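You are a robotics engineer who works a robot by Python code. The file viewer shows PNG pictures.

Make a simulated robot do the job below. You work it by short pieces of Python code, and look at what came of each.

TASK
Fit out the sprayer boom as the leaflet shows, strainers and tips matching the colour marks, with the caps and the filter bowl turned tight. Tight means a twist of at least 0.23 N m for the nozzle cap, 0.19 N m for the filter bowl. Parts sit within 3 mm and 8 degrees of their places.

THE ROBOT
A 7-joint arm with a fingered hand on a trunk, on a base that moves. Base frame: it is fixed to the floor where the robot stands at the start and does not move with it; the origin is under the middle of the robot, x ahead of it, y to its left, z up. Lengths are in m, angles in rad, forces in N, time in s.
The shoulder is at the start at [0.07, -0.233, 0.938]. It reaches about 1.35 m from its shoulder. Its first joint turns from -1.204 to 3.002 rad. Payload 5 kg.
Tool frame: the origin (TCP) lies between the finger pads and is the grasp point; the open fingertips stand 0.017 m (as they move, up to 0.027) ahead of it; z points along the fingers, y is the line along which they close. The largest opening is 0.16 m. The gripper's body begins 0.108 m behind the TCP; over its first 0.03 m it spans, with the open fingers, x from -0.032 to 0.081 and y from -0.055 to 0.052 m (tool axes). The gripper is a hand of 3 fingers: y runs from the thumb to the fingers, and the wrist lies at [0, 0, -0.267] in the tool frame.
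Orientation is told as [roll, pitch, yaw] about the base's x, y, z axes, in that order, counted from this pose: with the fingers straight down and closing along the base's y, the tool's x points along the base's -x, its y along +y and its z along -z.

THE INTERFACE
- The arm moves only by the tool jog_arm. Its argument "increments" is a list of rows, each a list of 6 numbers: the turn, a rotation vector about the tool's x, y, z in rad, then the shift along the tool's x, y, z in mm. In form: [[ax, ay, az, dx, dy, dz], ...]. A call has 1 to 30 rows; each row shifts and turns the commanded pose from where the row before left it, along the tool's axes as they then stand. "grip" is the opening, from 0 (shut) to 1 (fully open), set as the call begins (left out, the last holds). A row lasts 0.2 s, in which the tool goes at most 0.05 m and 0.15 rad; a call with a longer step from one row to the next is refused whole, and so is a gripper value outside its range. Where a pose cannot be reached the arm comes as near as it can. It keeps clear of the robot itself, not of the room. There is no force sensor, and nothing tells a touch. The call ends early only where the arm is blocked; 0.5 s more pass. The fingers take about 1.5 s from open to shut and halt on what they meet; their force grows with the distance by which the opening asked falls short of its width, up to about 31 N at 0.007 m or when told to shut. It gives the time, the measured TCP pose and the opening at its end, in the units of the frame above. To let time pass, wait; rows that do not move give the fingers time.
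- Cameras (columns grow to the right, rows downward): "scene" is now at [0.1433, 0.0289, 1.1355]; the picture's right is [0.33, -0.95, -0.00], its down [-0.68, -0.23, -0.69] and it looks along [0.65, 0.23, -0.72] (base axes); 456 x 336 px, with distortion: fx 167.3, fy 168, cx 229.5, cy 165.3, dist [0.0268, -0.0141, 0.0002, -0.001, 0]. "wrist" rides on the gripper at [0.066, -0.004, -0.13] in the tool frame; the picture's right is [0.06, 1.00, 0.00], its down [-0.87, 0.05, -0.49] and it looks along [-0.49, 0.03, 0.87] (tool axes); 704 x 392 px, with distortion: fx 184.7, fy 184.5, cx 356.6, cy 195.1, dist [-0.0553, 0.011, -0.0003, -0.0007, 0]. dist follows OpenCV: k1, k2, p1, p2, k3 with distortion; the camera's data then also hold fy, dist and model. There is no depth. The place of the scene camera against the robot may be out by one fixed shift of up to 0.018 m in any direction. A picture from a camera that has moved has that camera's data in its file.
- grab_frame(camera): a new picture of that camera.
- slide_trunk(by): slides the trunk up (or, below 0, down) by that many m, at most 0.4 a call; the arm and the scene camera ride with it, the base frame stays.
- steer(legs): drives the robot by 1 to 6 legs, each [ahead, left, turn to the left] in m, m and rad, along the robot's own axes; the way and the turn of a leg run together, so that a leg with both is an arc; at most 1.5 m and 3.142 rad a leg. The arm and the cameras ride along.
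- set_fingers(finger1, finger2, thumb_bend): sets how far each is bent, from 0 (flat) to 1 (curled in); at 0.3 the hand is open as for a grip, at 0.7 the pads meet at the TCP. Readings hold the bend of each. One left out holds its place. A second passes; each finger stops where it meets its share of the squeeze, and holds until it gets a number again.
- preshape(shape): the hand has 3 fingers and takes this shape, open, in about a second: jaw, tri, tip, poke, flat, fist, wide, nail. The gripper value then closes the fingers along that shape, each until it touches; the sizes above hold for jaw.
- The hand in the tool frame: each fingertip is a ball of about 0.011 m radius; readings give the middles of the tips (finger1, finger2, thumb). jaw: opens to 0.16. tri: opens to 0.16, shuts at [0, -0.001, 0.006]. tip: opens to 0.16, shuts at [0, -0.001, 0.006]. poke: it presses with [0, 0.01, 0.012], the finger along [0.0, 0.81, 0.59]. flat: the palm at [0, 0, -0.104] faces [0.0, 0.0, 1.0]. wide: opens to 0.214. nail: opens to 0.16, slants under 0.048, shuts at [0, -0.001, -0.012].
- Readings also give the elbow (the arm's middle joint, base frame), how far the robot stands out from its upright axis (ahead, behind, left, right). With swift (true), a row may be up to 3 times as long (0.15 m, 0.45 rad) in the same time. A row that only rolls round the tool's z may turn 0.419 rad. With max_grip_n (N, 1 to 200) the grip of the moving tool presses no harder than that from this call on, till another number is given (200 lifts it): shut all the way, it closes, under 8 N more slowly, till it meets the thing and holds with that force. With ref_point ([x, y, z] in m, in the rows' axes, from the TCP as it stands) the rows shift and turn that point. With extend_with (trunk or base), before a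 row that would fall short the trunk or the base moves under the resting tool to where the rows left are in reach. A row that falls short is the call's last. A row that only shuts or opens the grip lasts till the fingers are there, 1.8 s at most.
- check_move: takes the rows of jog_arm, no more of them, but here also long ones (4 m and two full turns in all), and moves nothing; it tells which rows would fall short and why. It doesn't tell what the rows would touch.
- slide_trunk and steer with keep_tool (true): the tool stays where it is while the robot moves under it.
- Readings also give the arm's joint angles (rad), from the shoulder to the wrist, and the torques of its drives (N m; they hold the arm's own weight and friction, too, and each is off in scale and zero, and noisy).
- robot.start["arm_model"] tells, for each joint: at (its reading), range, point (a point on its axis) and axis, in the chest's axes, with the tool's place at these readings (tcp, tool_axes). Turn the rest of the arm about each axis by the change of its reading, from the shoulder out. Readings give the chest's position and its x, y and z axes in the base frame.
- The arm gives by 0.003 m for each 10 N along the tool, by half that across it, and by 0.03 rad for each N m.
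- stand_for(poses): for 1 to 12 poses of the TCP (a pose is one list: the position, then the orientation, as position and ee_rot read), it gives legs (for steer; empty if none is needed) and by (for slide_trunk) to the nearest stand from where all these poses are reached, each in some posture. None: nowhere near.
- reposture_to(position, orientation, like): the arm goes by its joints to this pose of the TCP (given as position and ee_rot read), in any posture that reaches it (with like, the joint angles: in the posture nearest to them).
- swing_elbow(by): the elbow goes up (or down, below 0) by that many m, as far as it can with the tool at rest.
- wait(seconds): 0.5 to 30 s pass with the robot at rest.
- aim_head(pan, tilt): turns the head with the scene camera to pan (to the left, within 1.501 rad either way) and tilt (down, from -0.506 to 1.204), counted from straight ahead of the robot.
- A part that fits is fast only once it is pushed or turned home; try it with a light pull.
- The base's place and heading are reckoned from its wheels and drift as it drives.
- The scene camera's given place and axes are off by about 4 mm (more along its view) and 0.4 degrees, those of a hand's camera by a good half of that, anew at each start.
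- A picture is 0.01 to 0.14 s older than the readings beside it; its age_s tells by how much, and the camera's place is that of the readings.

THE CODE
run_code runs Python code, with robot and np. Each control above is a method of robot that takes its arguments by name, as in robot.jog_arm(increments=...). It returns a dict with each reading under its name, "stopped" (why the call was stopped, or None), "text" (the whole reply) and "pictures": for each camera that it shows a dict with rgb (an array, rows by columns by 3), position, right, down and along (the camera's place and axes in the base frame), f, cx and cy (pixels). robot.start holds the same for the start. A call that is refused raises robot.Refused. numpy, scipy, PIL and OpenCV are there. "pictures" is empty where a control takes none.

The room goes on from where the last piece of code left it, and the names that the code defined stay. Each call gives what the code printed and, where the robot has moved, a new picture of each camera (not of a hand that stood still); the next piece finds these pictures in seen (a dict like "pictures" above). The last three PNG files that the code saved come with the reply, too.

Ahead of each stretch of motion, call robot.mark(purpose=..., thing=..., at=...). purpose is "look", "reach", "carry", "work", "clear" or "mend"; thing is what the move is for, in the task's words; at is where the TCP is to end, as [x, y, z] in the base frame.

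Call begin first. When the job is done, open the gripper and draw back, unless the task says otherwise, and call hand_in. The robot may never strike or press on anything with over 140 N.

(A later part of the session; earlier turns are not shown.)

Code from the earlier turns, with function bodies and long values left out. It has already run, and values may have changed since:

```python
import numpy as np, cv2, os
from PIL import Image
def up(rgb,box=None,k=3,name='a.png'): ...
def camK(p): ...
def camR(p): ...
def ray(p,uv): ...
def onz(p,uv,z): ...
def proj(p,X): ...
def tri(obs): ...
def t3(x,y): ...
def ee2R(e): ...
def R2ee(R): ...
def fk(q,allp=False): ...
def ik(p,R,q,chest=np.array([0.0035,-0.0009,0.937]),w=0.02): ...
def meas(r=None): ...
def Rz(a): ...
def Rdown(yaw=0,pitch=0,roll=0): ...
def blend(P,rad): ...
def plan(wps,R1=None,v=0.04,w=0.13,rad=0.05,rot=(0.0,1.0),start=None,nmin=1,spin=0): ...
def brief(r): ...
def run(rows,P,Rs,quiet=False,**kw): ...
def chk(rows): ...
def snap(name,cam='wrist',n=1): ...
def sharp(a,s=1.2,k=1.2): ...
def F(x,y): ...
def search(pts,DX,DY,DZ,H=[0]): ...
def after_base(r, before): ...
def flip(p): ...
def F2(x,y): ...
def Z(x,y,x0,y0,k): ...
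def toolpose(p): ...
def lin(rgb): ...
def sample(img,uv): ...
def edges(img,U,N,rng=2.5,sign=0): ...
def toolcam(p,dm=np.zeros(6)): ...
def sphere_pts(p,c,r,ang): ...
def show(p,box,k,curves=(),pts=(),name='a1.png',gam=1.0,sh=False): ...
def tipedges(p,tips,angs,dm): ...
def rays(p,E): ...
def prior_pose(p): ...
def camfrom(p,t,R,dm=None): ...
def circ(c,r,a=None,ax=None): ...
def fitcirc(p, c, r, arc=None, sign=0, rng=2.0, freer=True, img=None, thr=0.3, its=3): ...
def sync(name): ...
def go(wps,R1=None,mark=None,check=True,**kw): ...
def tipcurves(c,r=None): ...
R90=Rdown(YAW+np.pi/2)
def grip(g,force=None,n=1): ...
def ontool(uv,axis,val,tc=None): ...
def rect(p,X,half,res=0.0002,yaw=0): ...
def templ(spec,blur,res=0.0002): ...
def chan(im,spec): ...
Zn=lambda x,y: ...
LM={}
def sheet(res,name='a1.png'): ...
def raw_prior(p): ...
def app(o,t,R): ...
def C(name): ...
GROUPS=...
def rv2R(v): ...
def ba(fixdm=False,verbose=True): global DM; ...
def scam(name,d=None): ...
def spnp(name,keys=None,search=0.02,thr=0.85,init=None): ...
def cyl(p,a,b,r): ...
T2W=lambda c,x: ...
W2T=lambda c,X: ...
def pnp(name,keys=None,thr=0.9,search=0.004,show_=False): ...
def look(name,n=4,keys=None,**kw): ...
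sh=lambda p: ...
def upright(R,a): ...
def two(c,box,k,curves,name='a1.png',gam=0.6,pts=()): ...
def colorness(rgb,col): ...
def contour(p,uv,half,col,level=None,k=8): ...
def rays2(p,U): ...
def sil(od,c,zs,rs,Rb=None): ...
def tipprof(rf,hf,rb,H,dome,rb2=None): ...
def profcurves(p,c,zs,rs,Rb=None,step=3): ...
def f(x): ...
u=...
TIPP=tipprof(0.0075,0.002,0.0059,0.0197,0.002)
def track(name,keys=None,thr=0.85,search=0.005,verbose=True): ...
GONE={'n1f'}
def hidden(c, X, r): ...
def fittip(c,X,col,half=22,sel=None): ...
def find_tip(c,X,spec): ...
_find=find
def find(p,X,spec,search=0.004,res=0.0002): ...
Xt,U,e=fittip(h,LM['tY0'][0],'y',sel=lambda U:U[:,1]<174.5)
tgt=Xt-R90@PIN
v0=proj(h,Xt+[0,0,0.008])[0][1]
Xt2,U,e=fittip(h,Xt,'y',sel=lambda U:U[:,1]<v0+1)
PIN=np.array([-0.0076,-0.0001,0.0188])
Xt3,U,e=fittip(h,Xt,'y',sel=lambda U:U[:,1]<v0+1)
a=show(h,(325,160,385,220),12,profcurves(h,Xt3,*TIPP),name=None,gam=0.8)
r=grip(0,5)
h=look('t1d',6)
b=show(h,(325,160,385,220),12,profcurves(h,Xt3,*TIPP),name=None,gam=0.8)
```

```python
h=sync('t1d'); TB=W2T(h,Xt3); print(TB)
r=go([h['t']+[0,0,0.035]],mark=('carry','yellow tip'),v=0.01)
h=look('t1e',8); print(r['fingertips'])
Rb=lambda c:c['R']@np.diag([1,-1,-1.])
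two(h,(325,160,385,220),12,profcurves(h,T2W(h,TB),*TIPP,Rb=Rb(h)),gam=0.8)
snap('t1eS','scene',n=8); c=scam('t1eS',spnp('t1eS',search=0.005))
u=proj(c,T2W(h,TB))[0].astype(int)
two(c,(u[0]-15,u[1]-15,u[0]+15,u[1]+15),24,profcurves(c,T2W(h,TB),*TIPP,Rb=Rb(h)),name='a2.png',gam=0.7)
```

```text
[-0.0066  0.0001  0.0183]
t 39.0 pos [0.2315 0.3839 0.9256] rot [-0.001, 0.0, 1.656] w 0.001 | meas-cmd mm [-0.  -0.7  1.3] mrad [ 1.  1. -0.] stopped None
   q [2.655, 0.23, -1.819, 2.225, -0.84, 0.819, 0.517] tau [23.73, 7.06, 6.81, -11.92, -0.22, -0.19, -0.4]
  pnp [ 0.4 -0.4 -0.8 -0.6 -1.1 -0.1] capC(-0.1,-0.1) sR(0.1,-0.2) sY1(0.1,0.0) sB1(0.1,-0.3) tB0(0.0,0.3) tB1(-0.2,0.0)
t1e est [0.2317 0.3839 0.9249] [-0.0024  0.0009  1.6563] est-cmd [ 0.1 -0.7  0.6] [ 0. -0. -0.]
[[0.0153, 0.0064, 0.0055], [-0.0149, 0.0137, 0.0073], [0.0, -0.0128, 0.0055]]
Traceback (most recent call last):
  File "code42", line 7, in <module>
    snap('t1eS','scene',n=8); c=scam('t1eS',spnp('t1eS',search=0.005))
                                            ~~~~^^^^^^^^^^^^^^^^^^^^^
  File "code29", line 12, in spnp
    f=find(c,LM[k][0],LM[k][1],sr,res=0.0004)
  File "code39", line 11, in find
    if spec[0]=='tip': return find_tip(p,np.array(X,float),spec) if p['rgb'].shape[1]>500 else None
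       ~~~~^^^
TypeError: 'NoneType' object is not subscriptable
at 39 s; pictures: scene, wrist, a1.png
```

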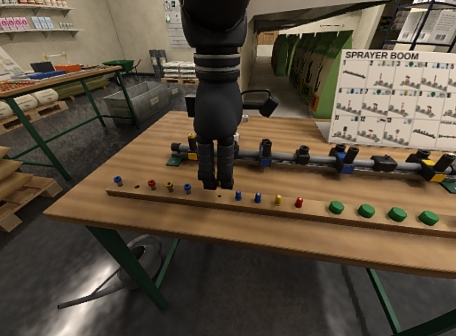

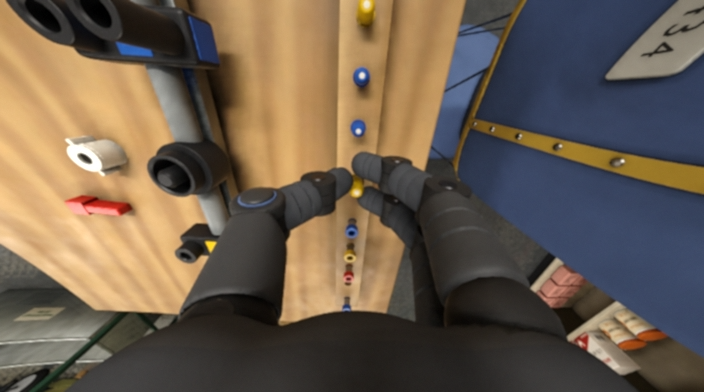

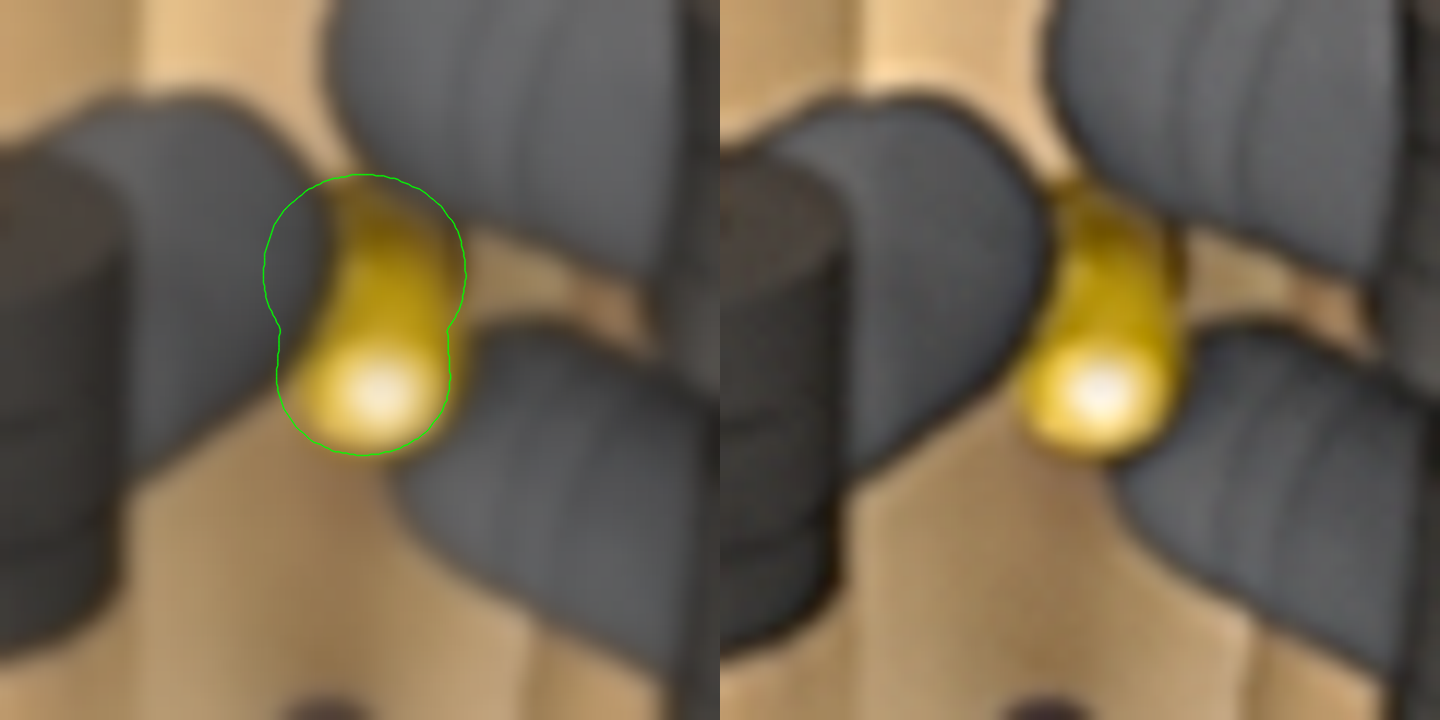

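```python
def find(p,X,spec,search=0.004,res=0.0002):
    if spec is None: return None
    if spec[0]=='tip': return find_tip(p,np.array(X,float),spec) if p['rgb'].shape[1]>500 else None
    return _find(p,X,spec,search,res)
c=C('n1f_'); img=colorness(c['rgb'],'y')*0+ (c['rgb'][...,0].astype(float)-c['rgb'][...,2])
fb=fitcirc(c,LM['n1f'][0],0.0075,arc=[(-180,-105),(105,175)],sign=-1,img=img,freer=True); print('bottom',fb['c'],fb['r'],fb['rms'],LM['n1f'][0])
ft=fitcirc(c,LM['n1f'][0]+[0,0,0.008],0.0075,arc=(-90,90),sign=-1,img=img,freer=True); print('top',ft['c'],ft['r'],ft['rms'])
ST1=LM['n1f'][0]+[0,0,0.008]
TB=np.array([-0.0066,0.0006,0.0183])
h=sync('t1e')
tgt=ST1+[0,0,0.014]-R90@TB
r=go([[0.245,0.395,0.985],tgt+[-0.01,-0.01,0.012],tgt],R90,mark=('carry','yellow tip'),v=0.03,rad=0.03)
h=look('t1f',8); print(r['fingertips'],'base - strainer',(T2W(h,TB)-ST1)*1000)
two(h,(325,155,385,215),12,profcurves(h,T2W(h,TB),*TIPP,Rb=Rb(h))+[proj(h,circ(ST1,0.0075))],gam=0.8)
snap('t1fS','scene',n=8); c=scam('t1fS',spnp('t1fS',search=0.005))
u=proj(c,T2W(h,TB))[0].astype(int)
two(c,(u[0]-15,u[1]-15,u[0]+15,u[1]+15),24,profcurves(c,T2W(h,TB),*TIPP,Rb=Rb(h))+[proj(c,circ(ST1,0.0075))],name='a2.png',gam=0.7)
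```

```text
bottom [0.3537 0.5009 0.9398] 0.006867339425233756 0.10491133888695502 [0.3541 0.5018 0.9398]
top [0.3538 0.5017 0.9478] 0.007443234470479687 0.10442155736481067
t 41.3 pos [0.3566 0.4966 0.9823] rot [-0.001, 0.0, 1.656] w 0.001 | meas-cmd mm [1.4 1.3 2.2] mrad [ 0. -1.  0.] stopped None
   q [2.655, 0.009, -1.951, 1.805, -0.88, 0.962, 0.272] tau [27.72, 17.54, 6.72, -13.41, -0.11, -0.14, -0.4]
  pnp [-0.6 -0.3 -0.3  0.   0.2  0.1] n1b(-0.0,-0.0) lab1(0.1,0.4) capC(0.1,-0.1) sB1(0.0,-0.1) tB0(-0.1,-0.0)
t1f est [0.3552 0.4951 0.9811] [-0.0012  0.0015  1.6561] est-cmd [-0.  -0.2  1.1] [-1. -1.  0.]
[[0.0153, 0.0064, 0.0055], [-0.0149, 0.0137, 0.0073], [0.0, -0.0128, 0.0055]] base - strainer [ 0.0002 -0.2038 15.0503]
t1fS [15.3  1.3 -0.7 -1.   0.  -3.4] n1b(0.1,0.2) screwL(0.2,-0.0) capC(0.2,-0.1) sB0(0.1,-0.1) sR(-0.2,0.1) sY1(-0.2,-0.1) sB1(-0.1,0.1) n4b(-0.1,-0.0) n3f(0.2,-0.0) gp(-0.1,-0.0)
at 41 s; pictures: scene, wrist, a1.png, a2.png
```

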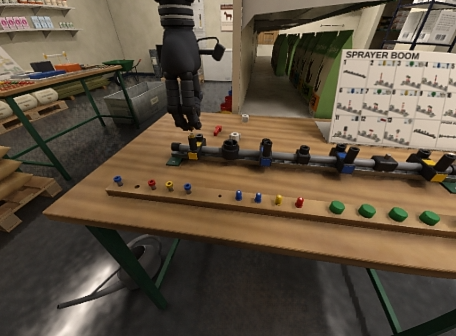

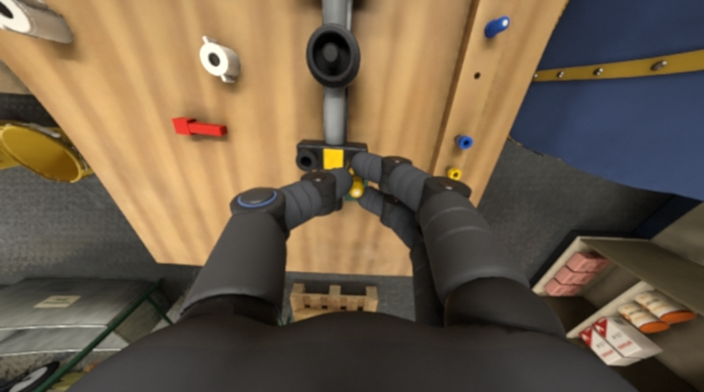

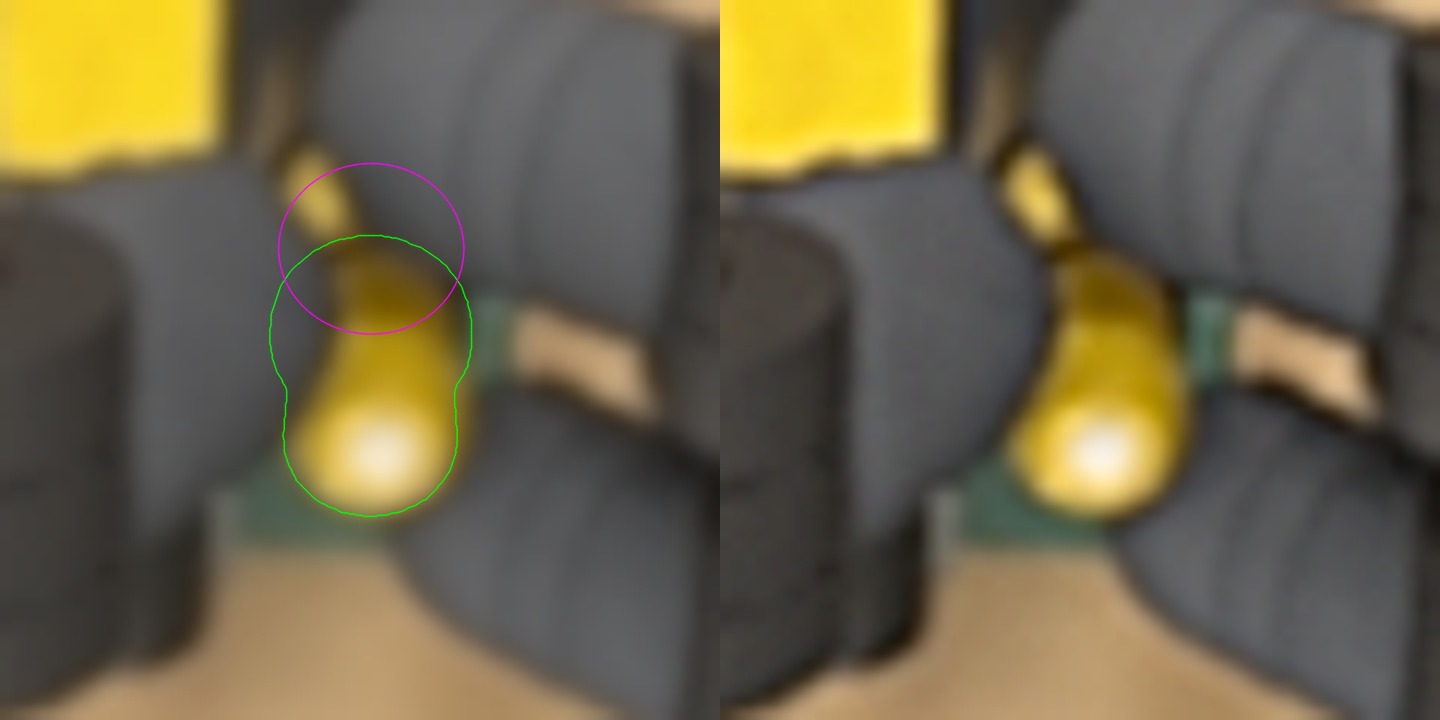

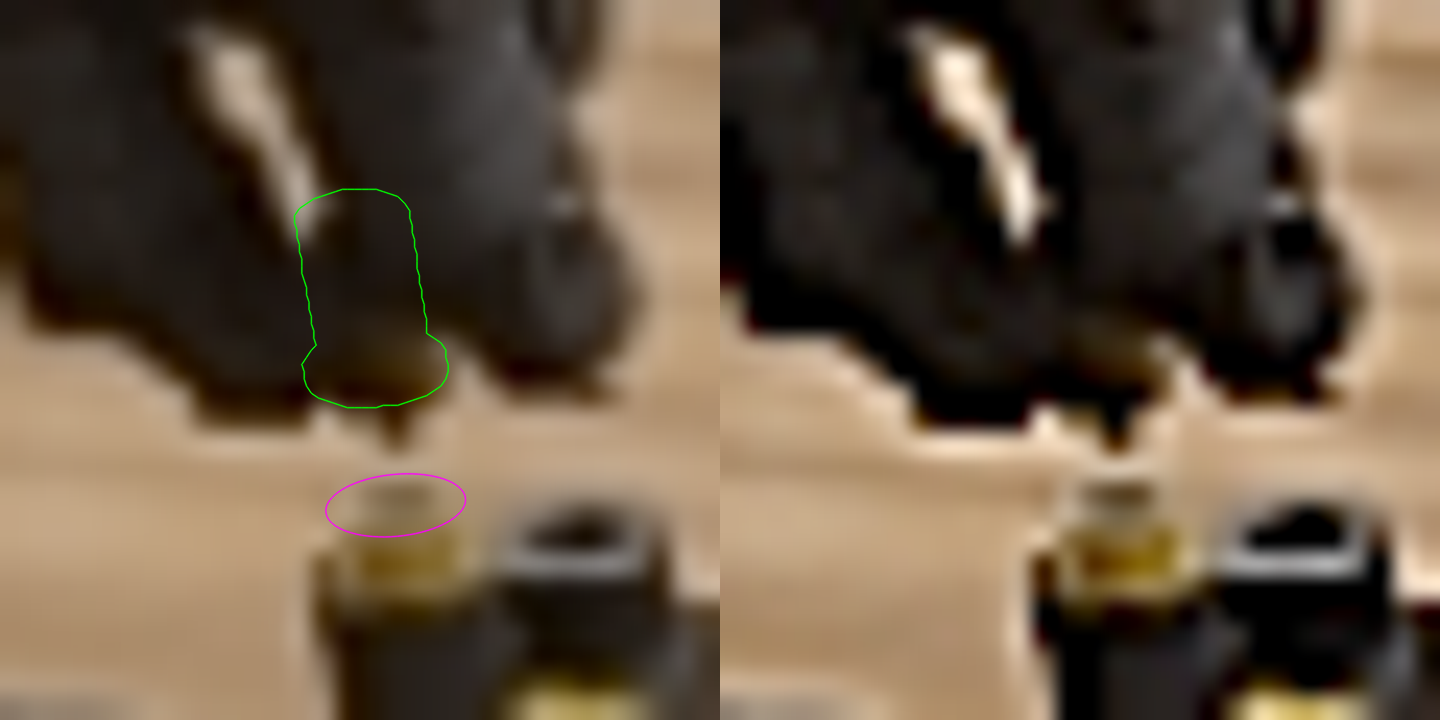

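```python
h=sync('t1f')
tgt=ST1+[-0.0003,0,0.0005]-h['R']@TB
r=go([tgt],mark=('work','yellow tip'),v=0.004)
h=look('t1g',6); print(r['fingertips'],'base - strainer',(T2W(h,TB)-ST1)*1000)
two(h,(325,155,385,215),12,profcurves(h,T2W(h,TB),*TIPP,Rb=Rb(h))+[proj(h,circ(ST1,0.0075))],gam=0.8)
snap('t1gS','scene',n=8); c=scam('t1gS',spnp('t1gS',search=0.005))
u=proj(c,T2W(h,TB))[0].astype(int)
two(c,(u[0]-15,u[1]-15,u[0]+15,u[1]+15),24,profcurves(c,T2W(h,TB),*TIPP,Rb=Rb(h))+[proj(c,circ(ST1,0.0075))],name='a2.png',gam=0.6)
```

```text
t 42.5 pos [0.355  0.4958 0.9681] rot [-0.005, 0.0, 1.655] w 0.001 | meas-cmd mm [0.1 0.5 1.5] mrad [ 2. -4. -1.] stopped None
   q [2.637, 0.009, -1.946, 1.82, -0.876, 0.934, 0.288] tau [26.68, 15.31, 6.27, -12.02, -0.06, -0.12, -0.47]
  pnp [-0.5 -0.3 -0.7  0.   0.9  0.1] n1b(-0.1,-0.0) capC(0.2,0.0) sB1(-0.0,0.1) tB0(-0.0,-0.1)
t1g est [0.3549 0.4956 0.9676] [-0.0032  0.0002  1.6553] est-cmd [-0.   0.3  1. ] [ 1. -2. -1.]
[[0.0153, 0.0064, 0.0055], [-0.0149, 0.0137, 0.0073], [0.0, -0.0128, 0.0055]] base - strainer [-0.2836  0.3022  1.5411]
t1gS [14.9 -0.3  0.2  0.6  0.8 -0.9] screwL(0.4,0.0) capC(0.2,-0.0) sB0(-0.1,0.2) sR(-0.1,-0.0) sY1(-0.0,-0.1) sB1(-0.0,-0.0) n4b(-0.1,-0.0) n3f(0.1,0.1) n3b(0.0,-0.1) gp(-0.2,0.1)
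at 43 s; pictures: scene, wrist, a1.png, a2.png
```

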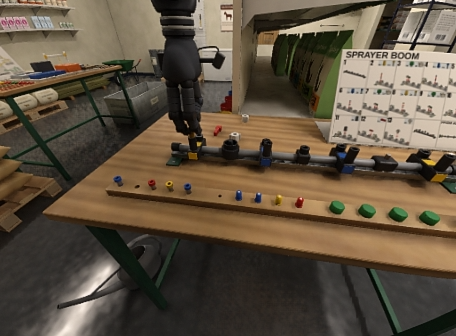

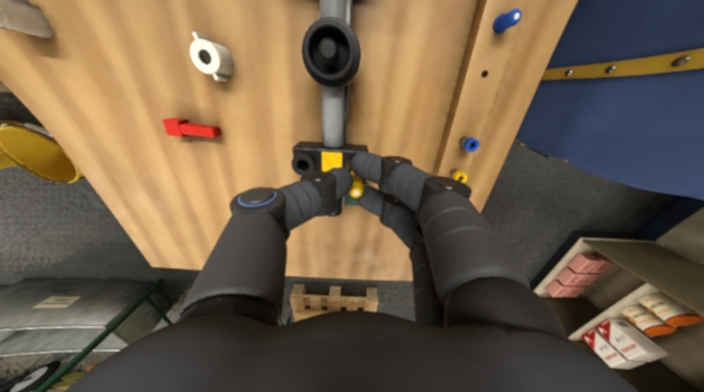

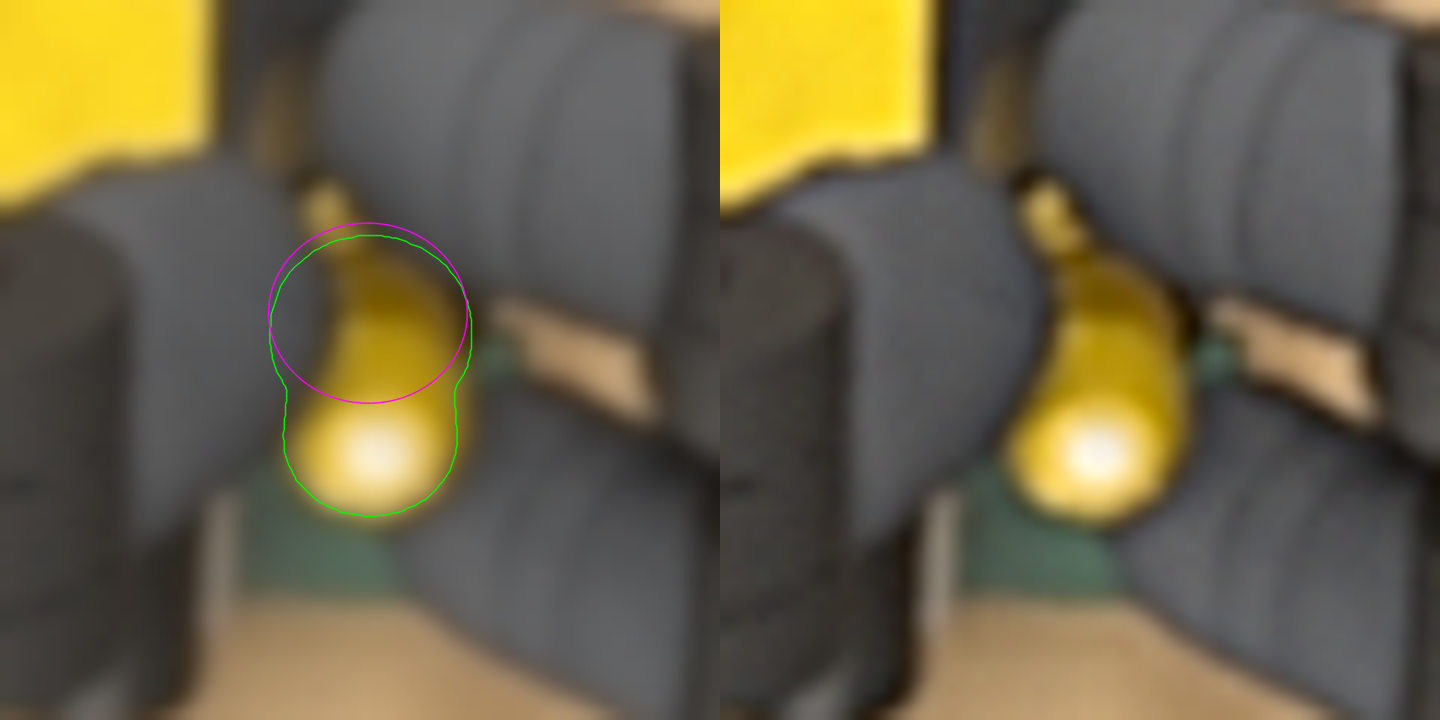

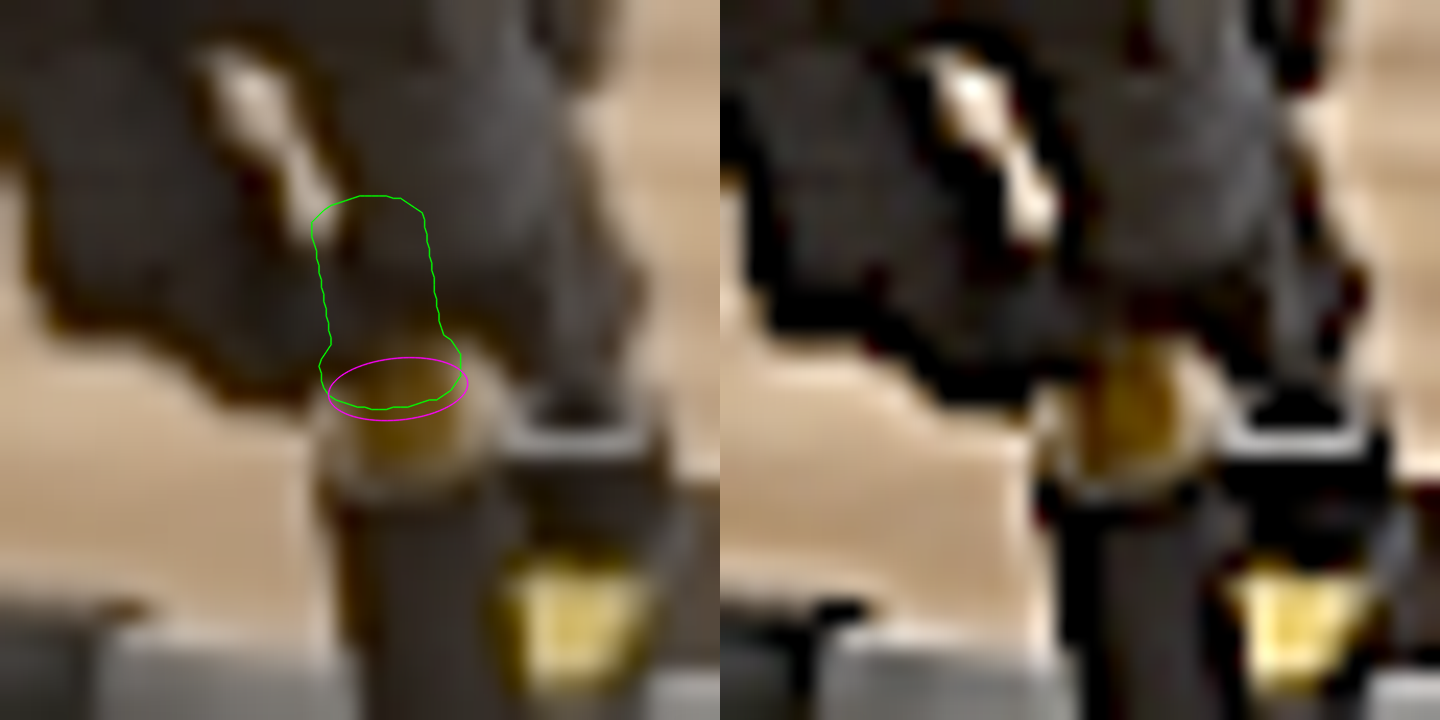

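```python
h=sync('t1g')
r=go([h['t']-[0,0,0.002]],mark=('work','yellow tip'),nmin=2)
h=look('t1h',4)
a=show(h,(325,155,385,215),12,profcurves(h,T2W(h,TB),*TIPP,Rb=Rb(h))+[proj(h,circ(ST1,0.0075))],name=None,gam=0.8)
robot.mark(purpose='clear',thing='yellow tip',at=list(map(float,h['t'])))
r=grip(0.14)
h=look('t1i',6)
b=show(h,(325,155,385,215),12,profcurves(h,ST1,*TIPP),name=None,gam=0.8); Image.fromarray(np.hstack([a,b])).save('a1.png')
show(h,(150,20,270,150),8,name='a2.png',sh=True)
```

```text
t 43.2 pos [0.3542 0.4947 0.9663] rot [-0.005, -0.001, 1.655] w 0.0017 | meas-cmd mm [-0.7 -0.9  0.7] mrad [ 1. -2. -0.] stopped None
   q [2.635, 0.01, -1.944, 1.824, -0.876, 0.929, 0.29] tau [25.11, 14.28, 5.76, -10.06, -0.06, 0.18, -0.4]
  pnp [-0.4 -0.2 -0.1 -0.1  0.6 -0. ] n1b(-0.0,0.0) capC(0.1,-0.0) sB1(-0.0,0.1) tB0(0.0,-0.1)
t1h est [0.3543 0.4954 0.9666] [-0.0036 -0.0014  1.655 ] est-cmd [-0.6 -0.2  0.9] [ 2. -0. -0.]
t 44.6 pos [0.355  0.4945 0.9643] rot [-0.003, 0.001, 1.656] w 0.0217 | meas-cmd mm [ 0.1 -1.1 -1.3] mrad [-1.  0.  1.] stopped None
   q [2.634, 0.01, -1.944, 1.827, -0.876, 0.927, 0.291] tau [28.28, 16.71, 6.7, -13.11, -0.19, -0.23, -0.42]
   tips [[0.0146, 0.0208, 0.0063], [-0.015, 0.0218, 0.0067], [-0.0003, -0.0224, 0.0048]] [0.65, 0.64, 0.64]
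  pnp [-0.7  0.2  0.3 -0.3 -0.2 -0.2] n1b(0.2,0.3) capC(0.0,-0.1) sB1(-0.1,0.1) tB0(0.0,-0.1)
t1i est [0.354  0.4952 0.9635] [-0.0028  0.0018  1.6563] est-cmd [-0.9 -0.4 -2.1] [-2.  0.  1.]
at 45 s; pictures: scene, wrist, a1.png, a2.png
```

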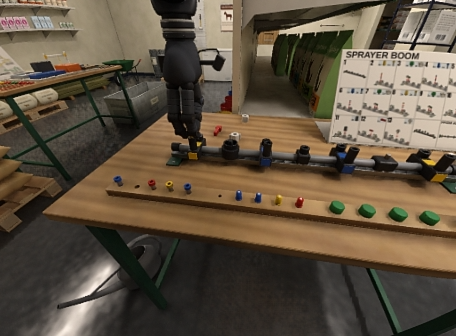

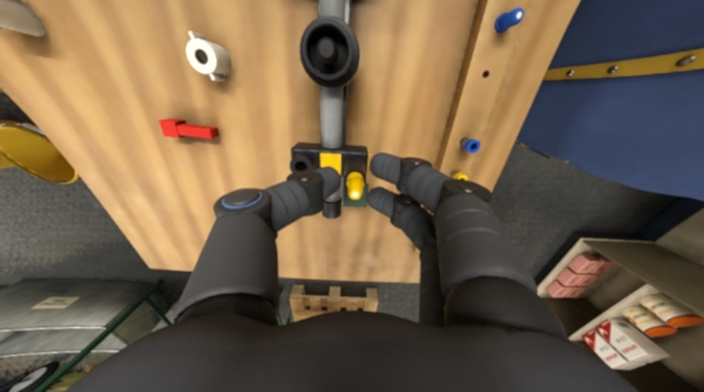

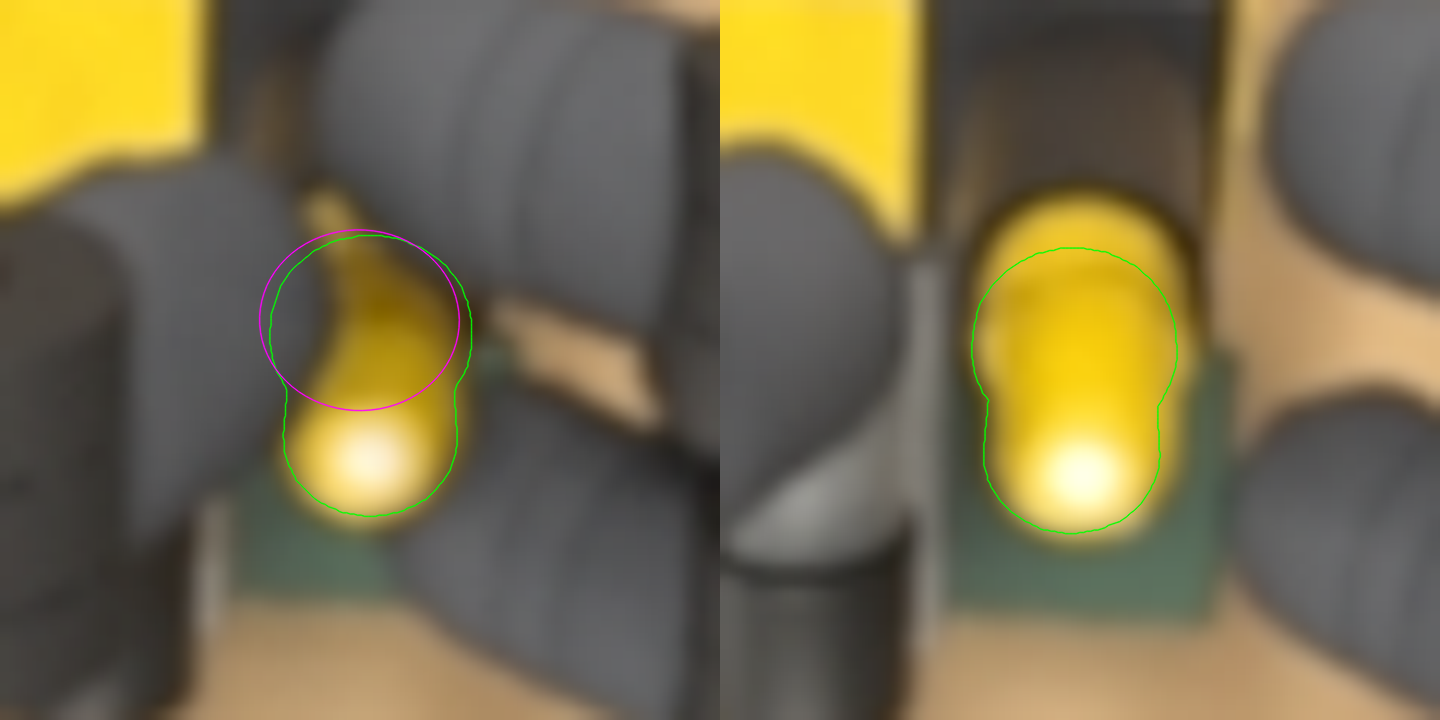

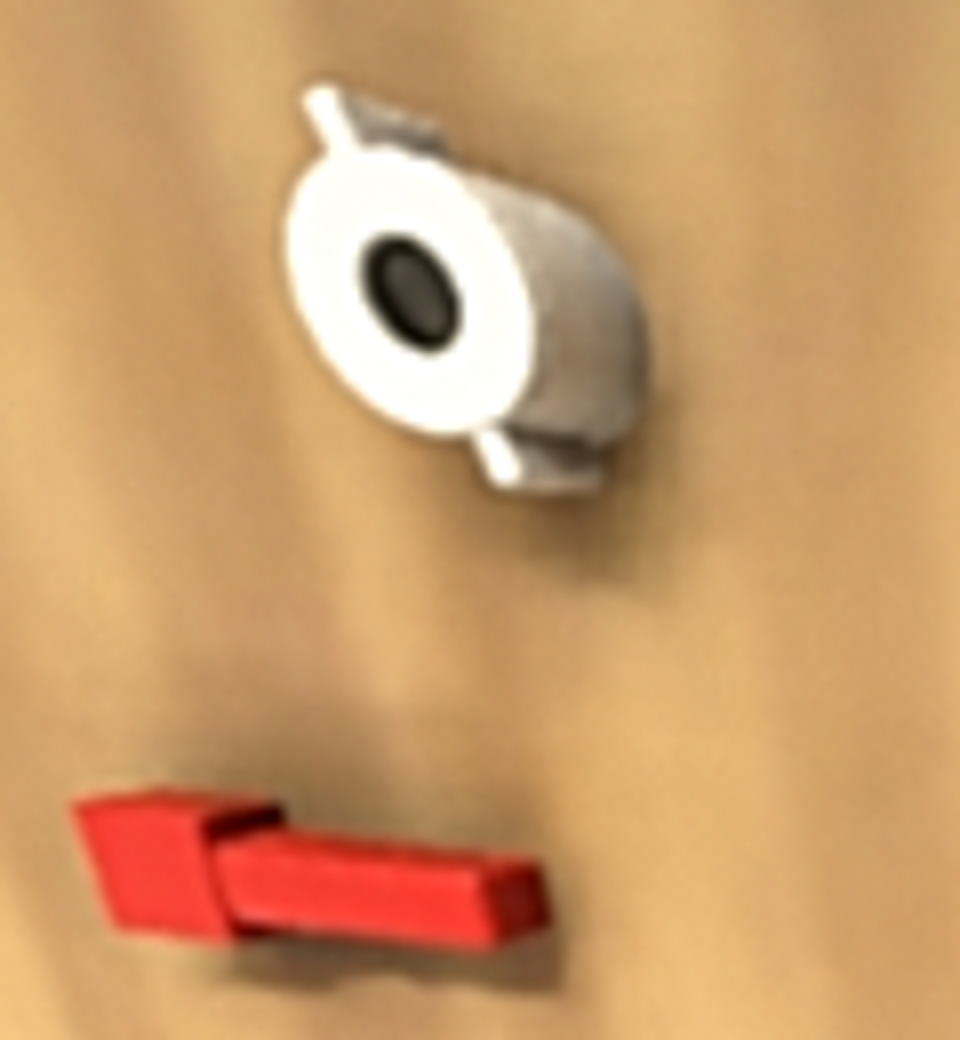

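```python
c=C('t1i'); X=LM['capC'][0]; print(X)
img=c['rgb'][...,2].astype(float)
f=fitcirc(c,X,0.0145,arc=(-70,70),sign=-1,img=img); print(f['c'],f['r'],f['rms'])
f=fitcirc(c,X,0.0145,arc=[(-60,60),(130,230)],sign=-1,img=img); print(f['c'],f['r'],f['rms'])
fh=fitcirc(c,X,0.006,sign=1,img=img); print(fh['c'],fh['r'],fh['rms'])
Zc=lambda x,y:Z(x,y,150,20,8)
w1=onz(c,Zc(320,92),X[2]-0.001); w2=onz(c,Zc(507,485),X[2]-0.001); print(w1-X,w2-X,np.linalg.norm(w1-w2),np.degrees(np.arctan2(*(w2-w1)[1::-1])))
cur=[proj(c,circ(X-[0,0,dz],f['r'])) for dz in (0,0.024,0.028)]
a=show(c,(180,25,240,90),11,cur,[f['E']],name=None)
c=C('t1b'); cur=[proj(c,circ(X-[0,0,dz],f['r'])) for dz in (0,0.024,0.028)]
b=show(c,(0,135,100,200),11,cur,name=None); Image.fromarray(np.hstack([a,b])).save('a1.png')
c=C('t1e'); cur=[proj(c,circ(X-[0,0,dz],f['r'])) for dz in (0,0.024,0.028)]
show(c,(55,125,140,225),10,cur,name='a2.png')
c=C('leaf'); X=LM['capA'][0]; cur=[proj(c,circ(X-[0,0,dz],f['r'])) for dz in (0,0.024,0.028)]
show(c,(205,5,275,75),12,cur,name='a3.png')
```

```text
[0.5211 0.4195 0.8757]
[0.5211 0.4198 0.8757] 0.014866289428895315 0.08692108117751077
[0.5212 0.4197 0.8757] 0.014832546913408372 0.09092165029367923
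[0.5211 0.4196 0.8757] 0.006066096123976555 0.11891422392946693
[ 0.0069 -0.0192 -0.001 ] [-0.0073  0.0201 -0.001 ] 0.04179388412951727 109.91927214593507
at 45 s; pictures: a1.png, a2.png, a3.png
```

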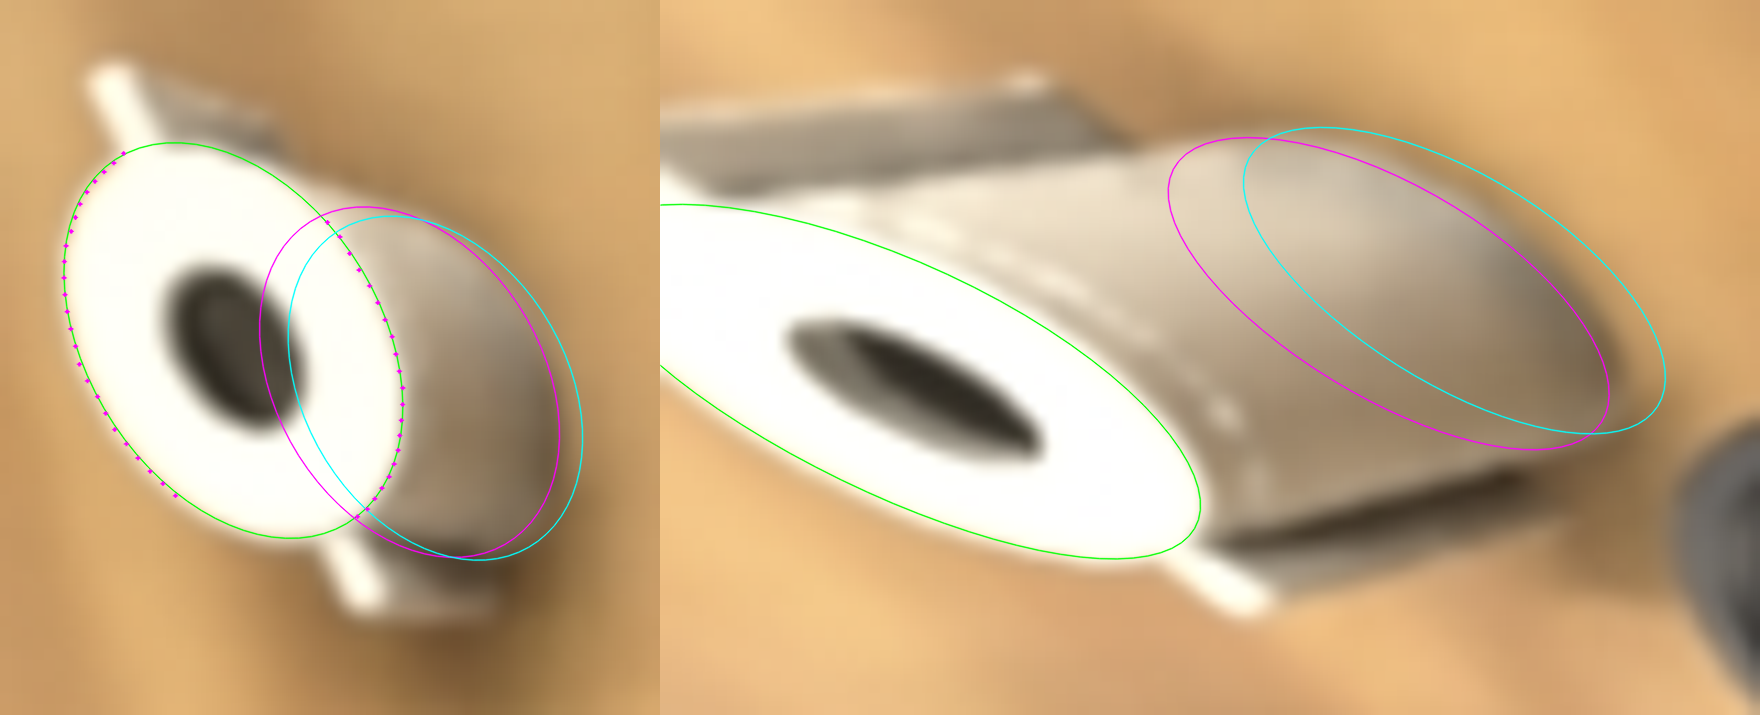

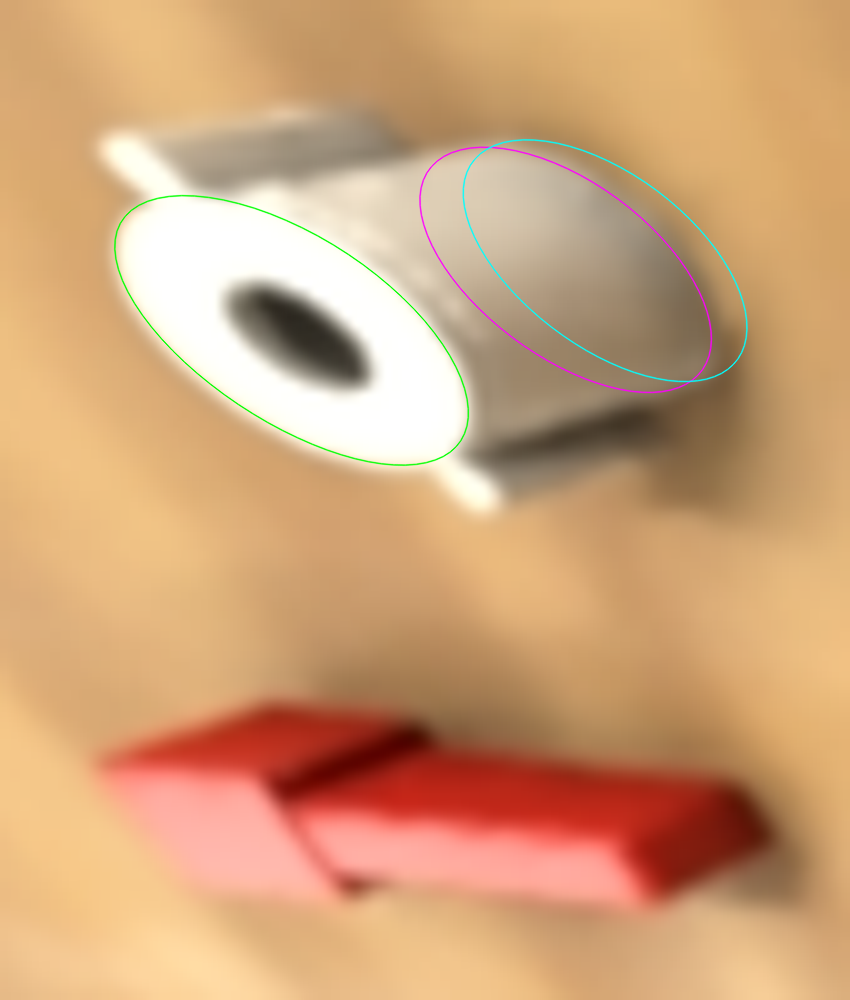

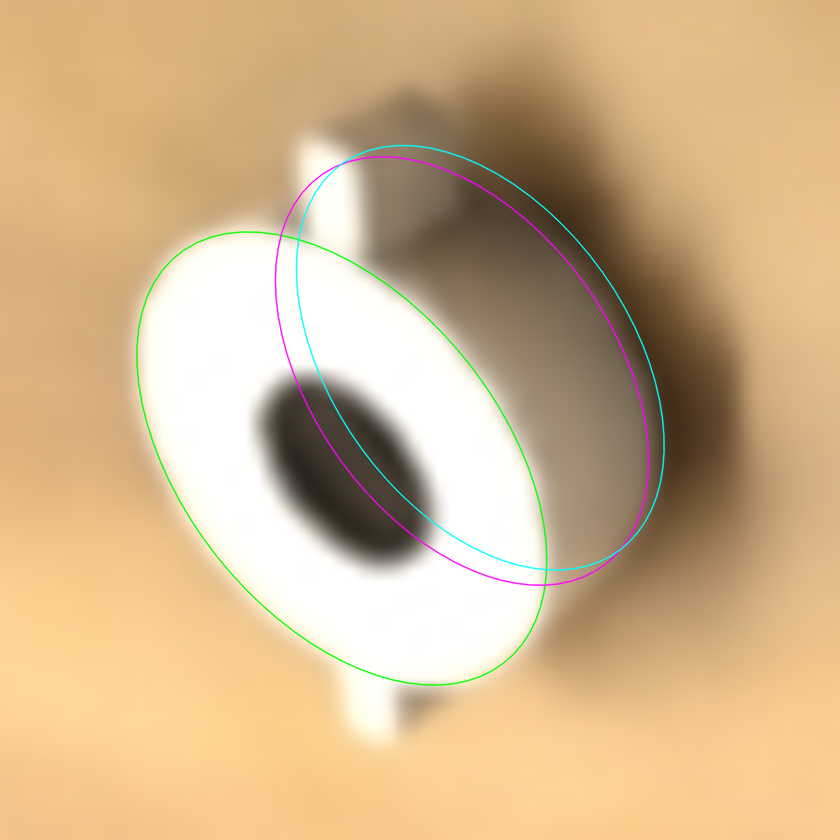

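```python
CAPT=np.array([0,0.0025,-0.005])   # cap's top centre in the tool frame
Rc=Rdown(np.radians(110))
h=sync('t1i')
tgt=LM['capC'][0]-Rc@CAPT+[0,0,0.035]
r=go([h['t']+[0,0,0.035],tgt+[-0.015,0.008,0.08],tgt],Rc,mark=('reach','nozzle cap'),grip=0.27,v=0.035,rad=0.035,rot=(0.15,0.9))
h=look('c1a',4)
def fitcap(c,X,arc=[(-55,55),(125,235)]):
    img=c['rgb'][...,2].astype(float); fh=fitcirc(c,X,0.006,sign=1,img=img,rng=3); return fh
f=fitcap(h,LM['capC'][0]); print(f['c'],f['r'],f['rms'],W2T(h,f['c']))
two(h,(310,130,410,230),7,[proj(h,circ(f['c'],0.0148))]+tipcurves(h),pts=[f['E']],gam=1)
```

```text
t 47.1 pos [0.5235 0.4212 0.9052] rot [0.004, -0.003, 1.919] w 0.0433 | meas-cmd mm [ 0.   0.8 -0.5] mrad [ 1.  5. -1.] stopped None
   q [2.546, -0.014, -2.258, 1.665, -0.768, 0.913, -0.215] tau [36.78, 14.64, 6.16, -13.19, -0.17, -0.28, -0.38]
  pnp [ 0.3  0.   0.3  0.1 -0.1 -0.5] capC(-0.0,0.2) n2b(-0.0,-0.0) capD(0.0,-0.1)
c1a est [0.5237 0.4214 0.905 ] [ 0.0037 -0.0033  1.9192] est-cmd [ 0.2  1.1 -0.7] [ 2.  5. -1.]
[0.5212 0.4198 0.8757] 0.00613304385416945 0.08662038534734272 [0.0008 0.0028 0.0293]
at 47 s; pictures: scene, wrist, a1.png
```

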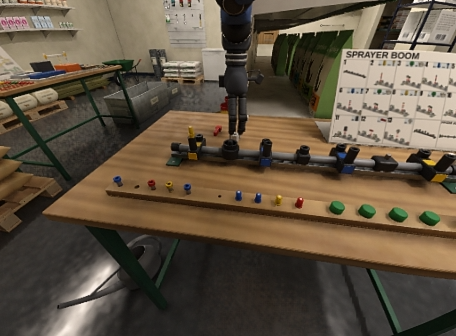

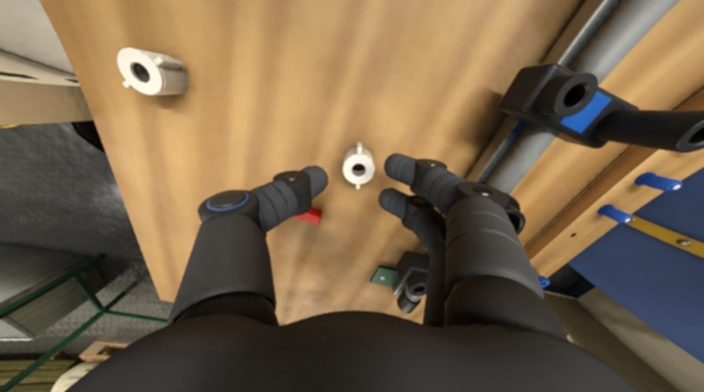

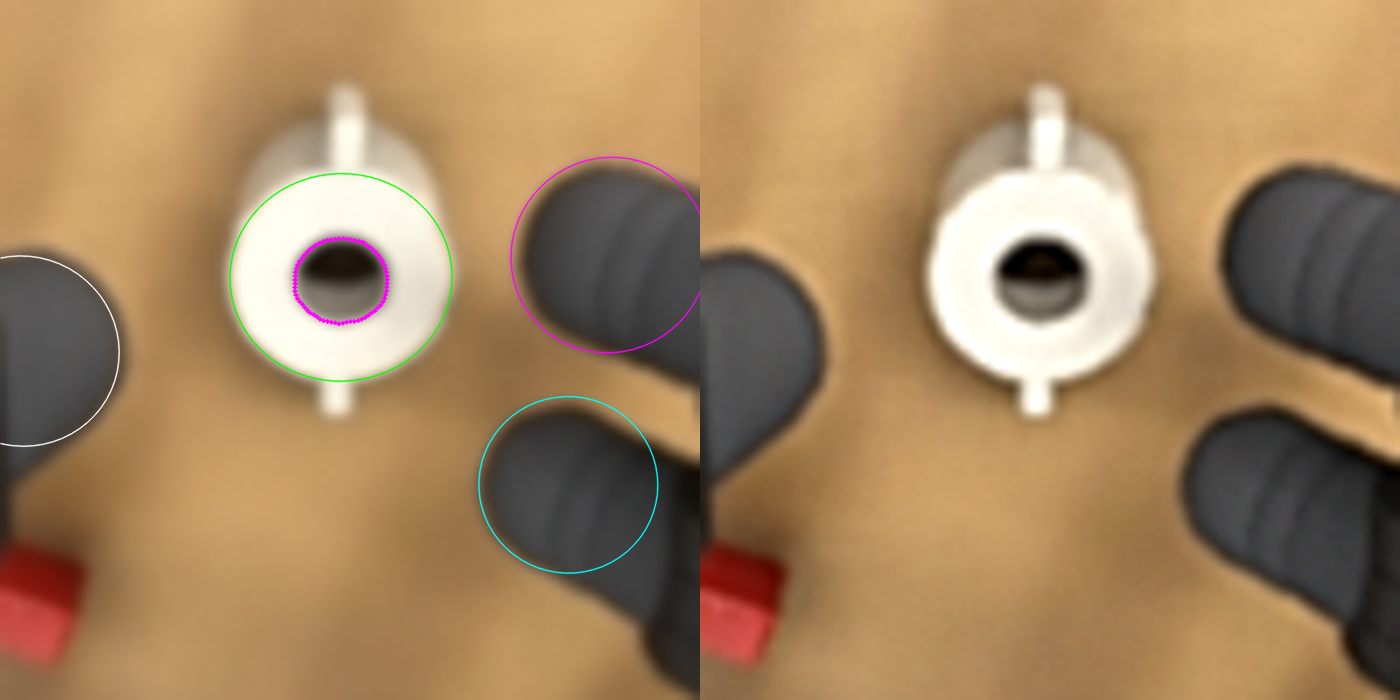

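```python
h=sync('c1a'); Xc=f['c'].copy(); CAPT=np.array([0,0.0028,-0.005])
tgt=Xc-Rc@CAPT
r=go([tgt],Rc,mark=('reach','nozzle cap'),grip=0.22,v=0.014)
h=look('c1b',3); f=fitcap(h,Xc); print(f['c'],W2T(h,f['c']))
GONE.add('capC')
r=grip(0,12)
h=look('c1c',4); f=fitcap(h,Xc); print(f['c'],f['r'],W2T(h,f['c']))
def capcurves(c,top,R=None):
    R=np.eye(3) if R is None else R
    return [proj(c,circ(top,0.0148,ax=R[:,2])),proj(c,circ(top-R[:,2]*0.025,0.0148,ax=R[:,2]))]
two(h,(310,130,410,230),7,capcurves(h,f['c']),pts=[f['E']],gam=1)
```

```text
t 48.3 pos [0.5225 0.4196 0.8701] rot [-0.001, -0.003, 1.92] w 0.0363 | meas-cmd mm [-1.3 -1.2 -0.6] mrad [3. 0. 0.] stopped None
   q [2.515, -0.01, -2.264, 1.7, -0.742, 0.85, -0.187] tau [37.96, 14.51, 6.63, -12.49, -0.19, -0.22, -0.48]
  pnp [ 1.1  0.   0.1  0.6 -2.1 -2.3] capC(0.2,0.2) n2b(-0.1,-0.0) capD(-0.0,-0.1)
c1b est [0.5236 0.4204 0.8704] [-0.0024 -0.0031  1.9196] est-cmd [-0.2 -0.3 -0.3] [ 4. -1. -0.]
[0.5213 0.4198 0.8757] [-0.0002  0.0024 -0.0054]
t 49.7 pos [0.5226 0.4195 0.8701] rot [-0.001, -0.003, 1.92] w 0.0209 | meas-cmd mm [-1.2 -1.3 -0.6] mrad [3. 0. 0.] stopped None
   q [2.515, -0.01, -2.264, 1.7, -0.742, 0.85, -0.187] tau [37.05, 13.87, 6.88, -12.43, -0.14, -0.24, -0.38]
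   tips [[0.0159, 0.0214, 0.0064], [-0.0144, 0.0214, 0.0064], [-0.0002, -0.0198, 0.0043]] [0.65, 0.64, 0.65]
  pnp [ 1.4  0.1  0.2 -0.  -0.6 -2.3] n2b(-0.0,0.1) capD(-0.0,-0.1)
c1c est [0.5239 0.4204 0.8705] [-0.0008 -0.0031  1.9196] est-cmd [ 0.1 -0.4 -0.2] [ 3.  0. -0.]
[0.5199 0.4196 0.8757] 0.006296048015218435 [-0.0006  0.0041 -0.0052]
at 50 s; pictures: scene, wrist, a1.png
```

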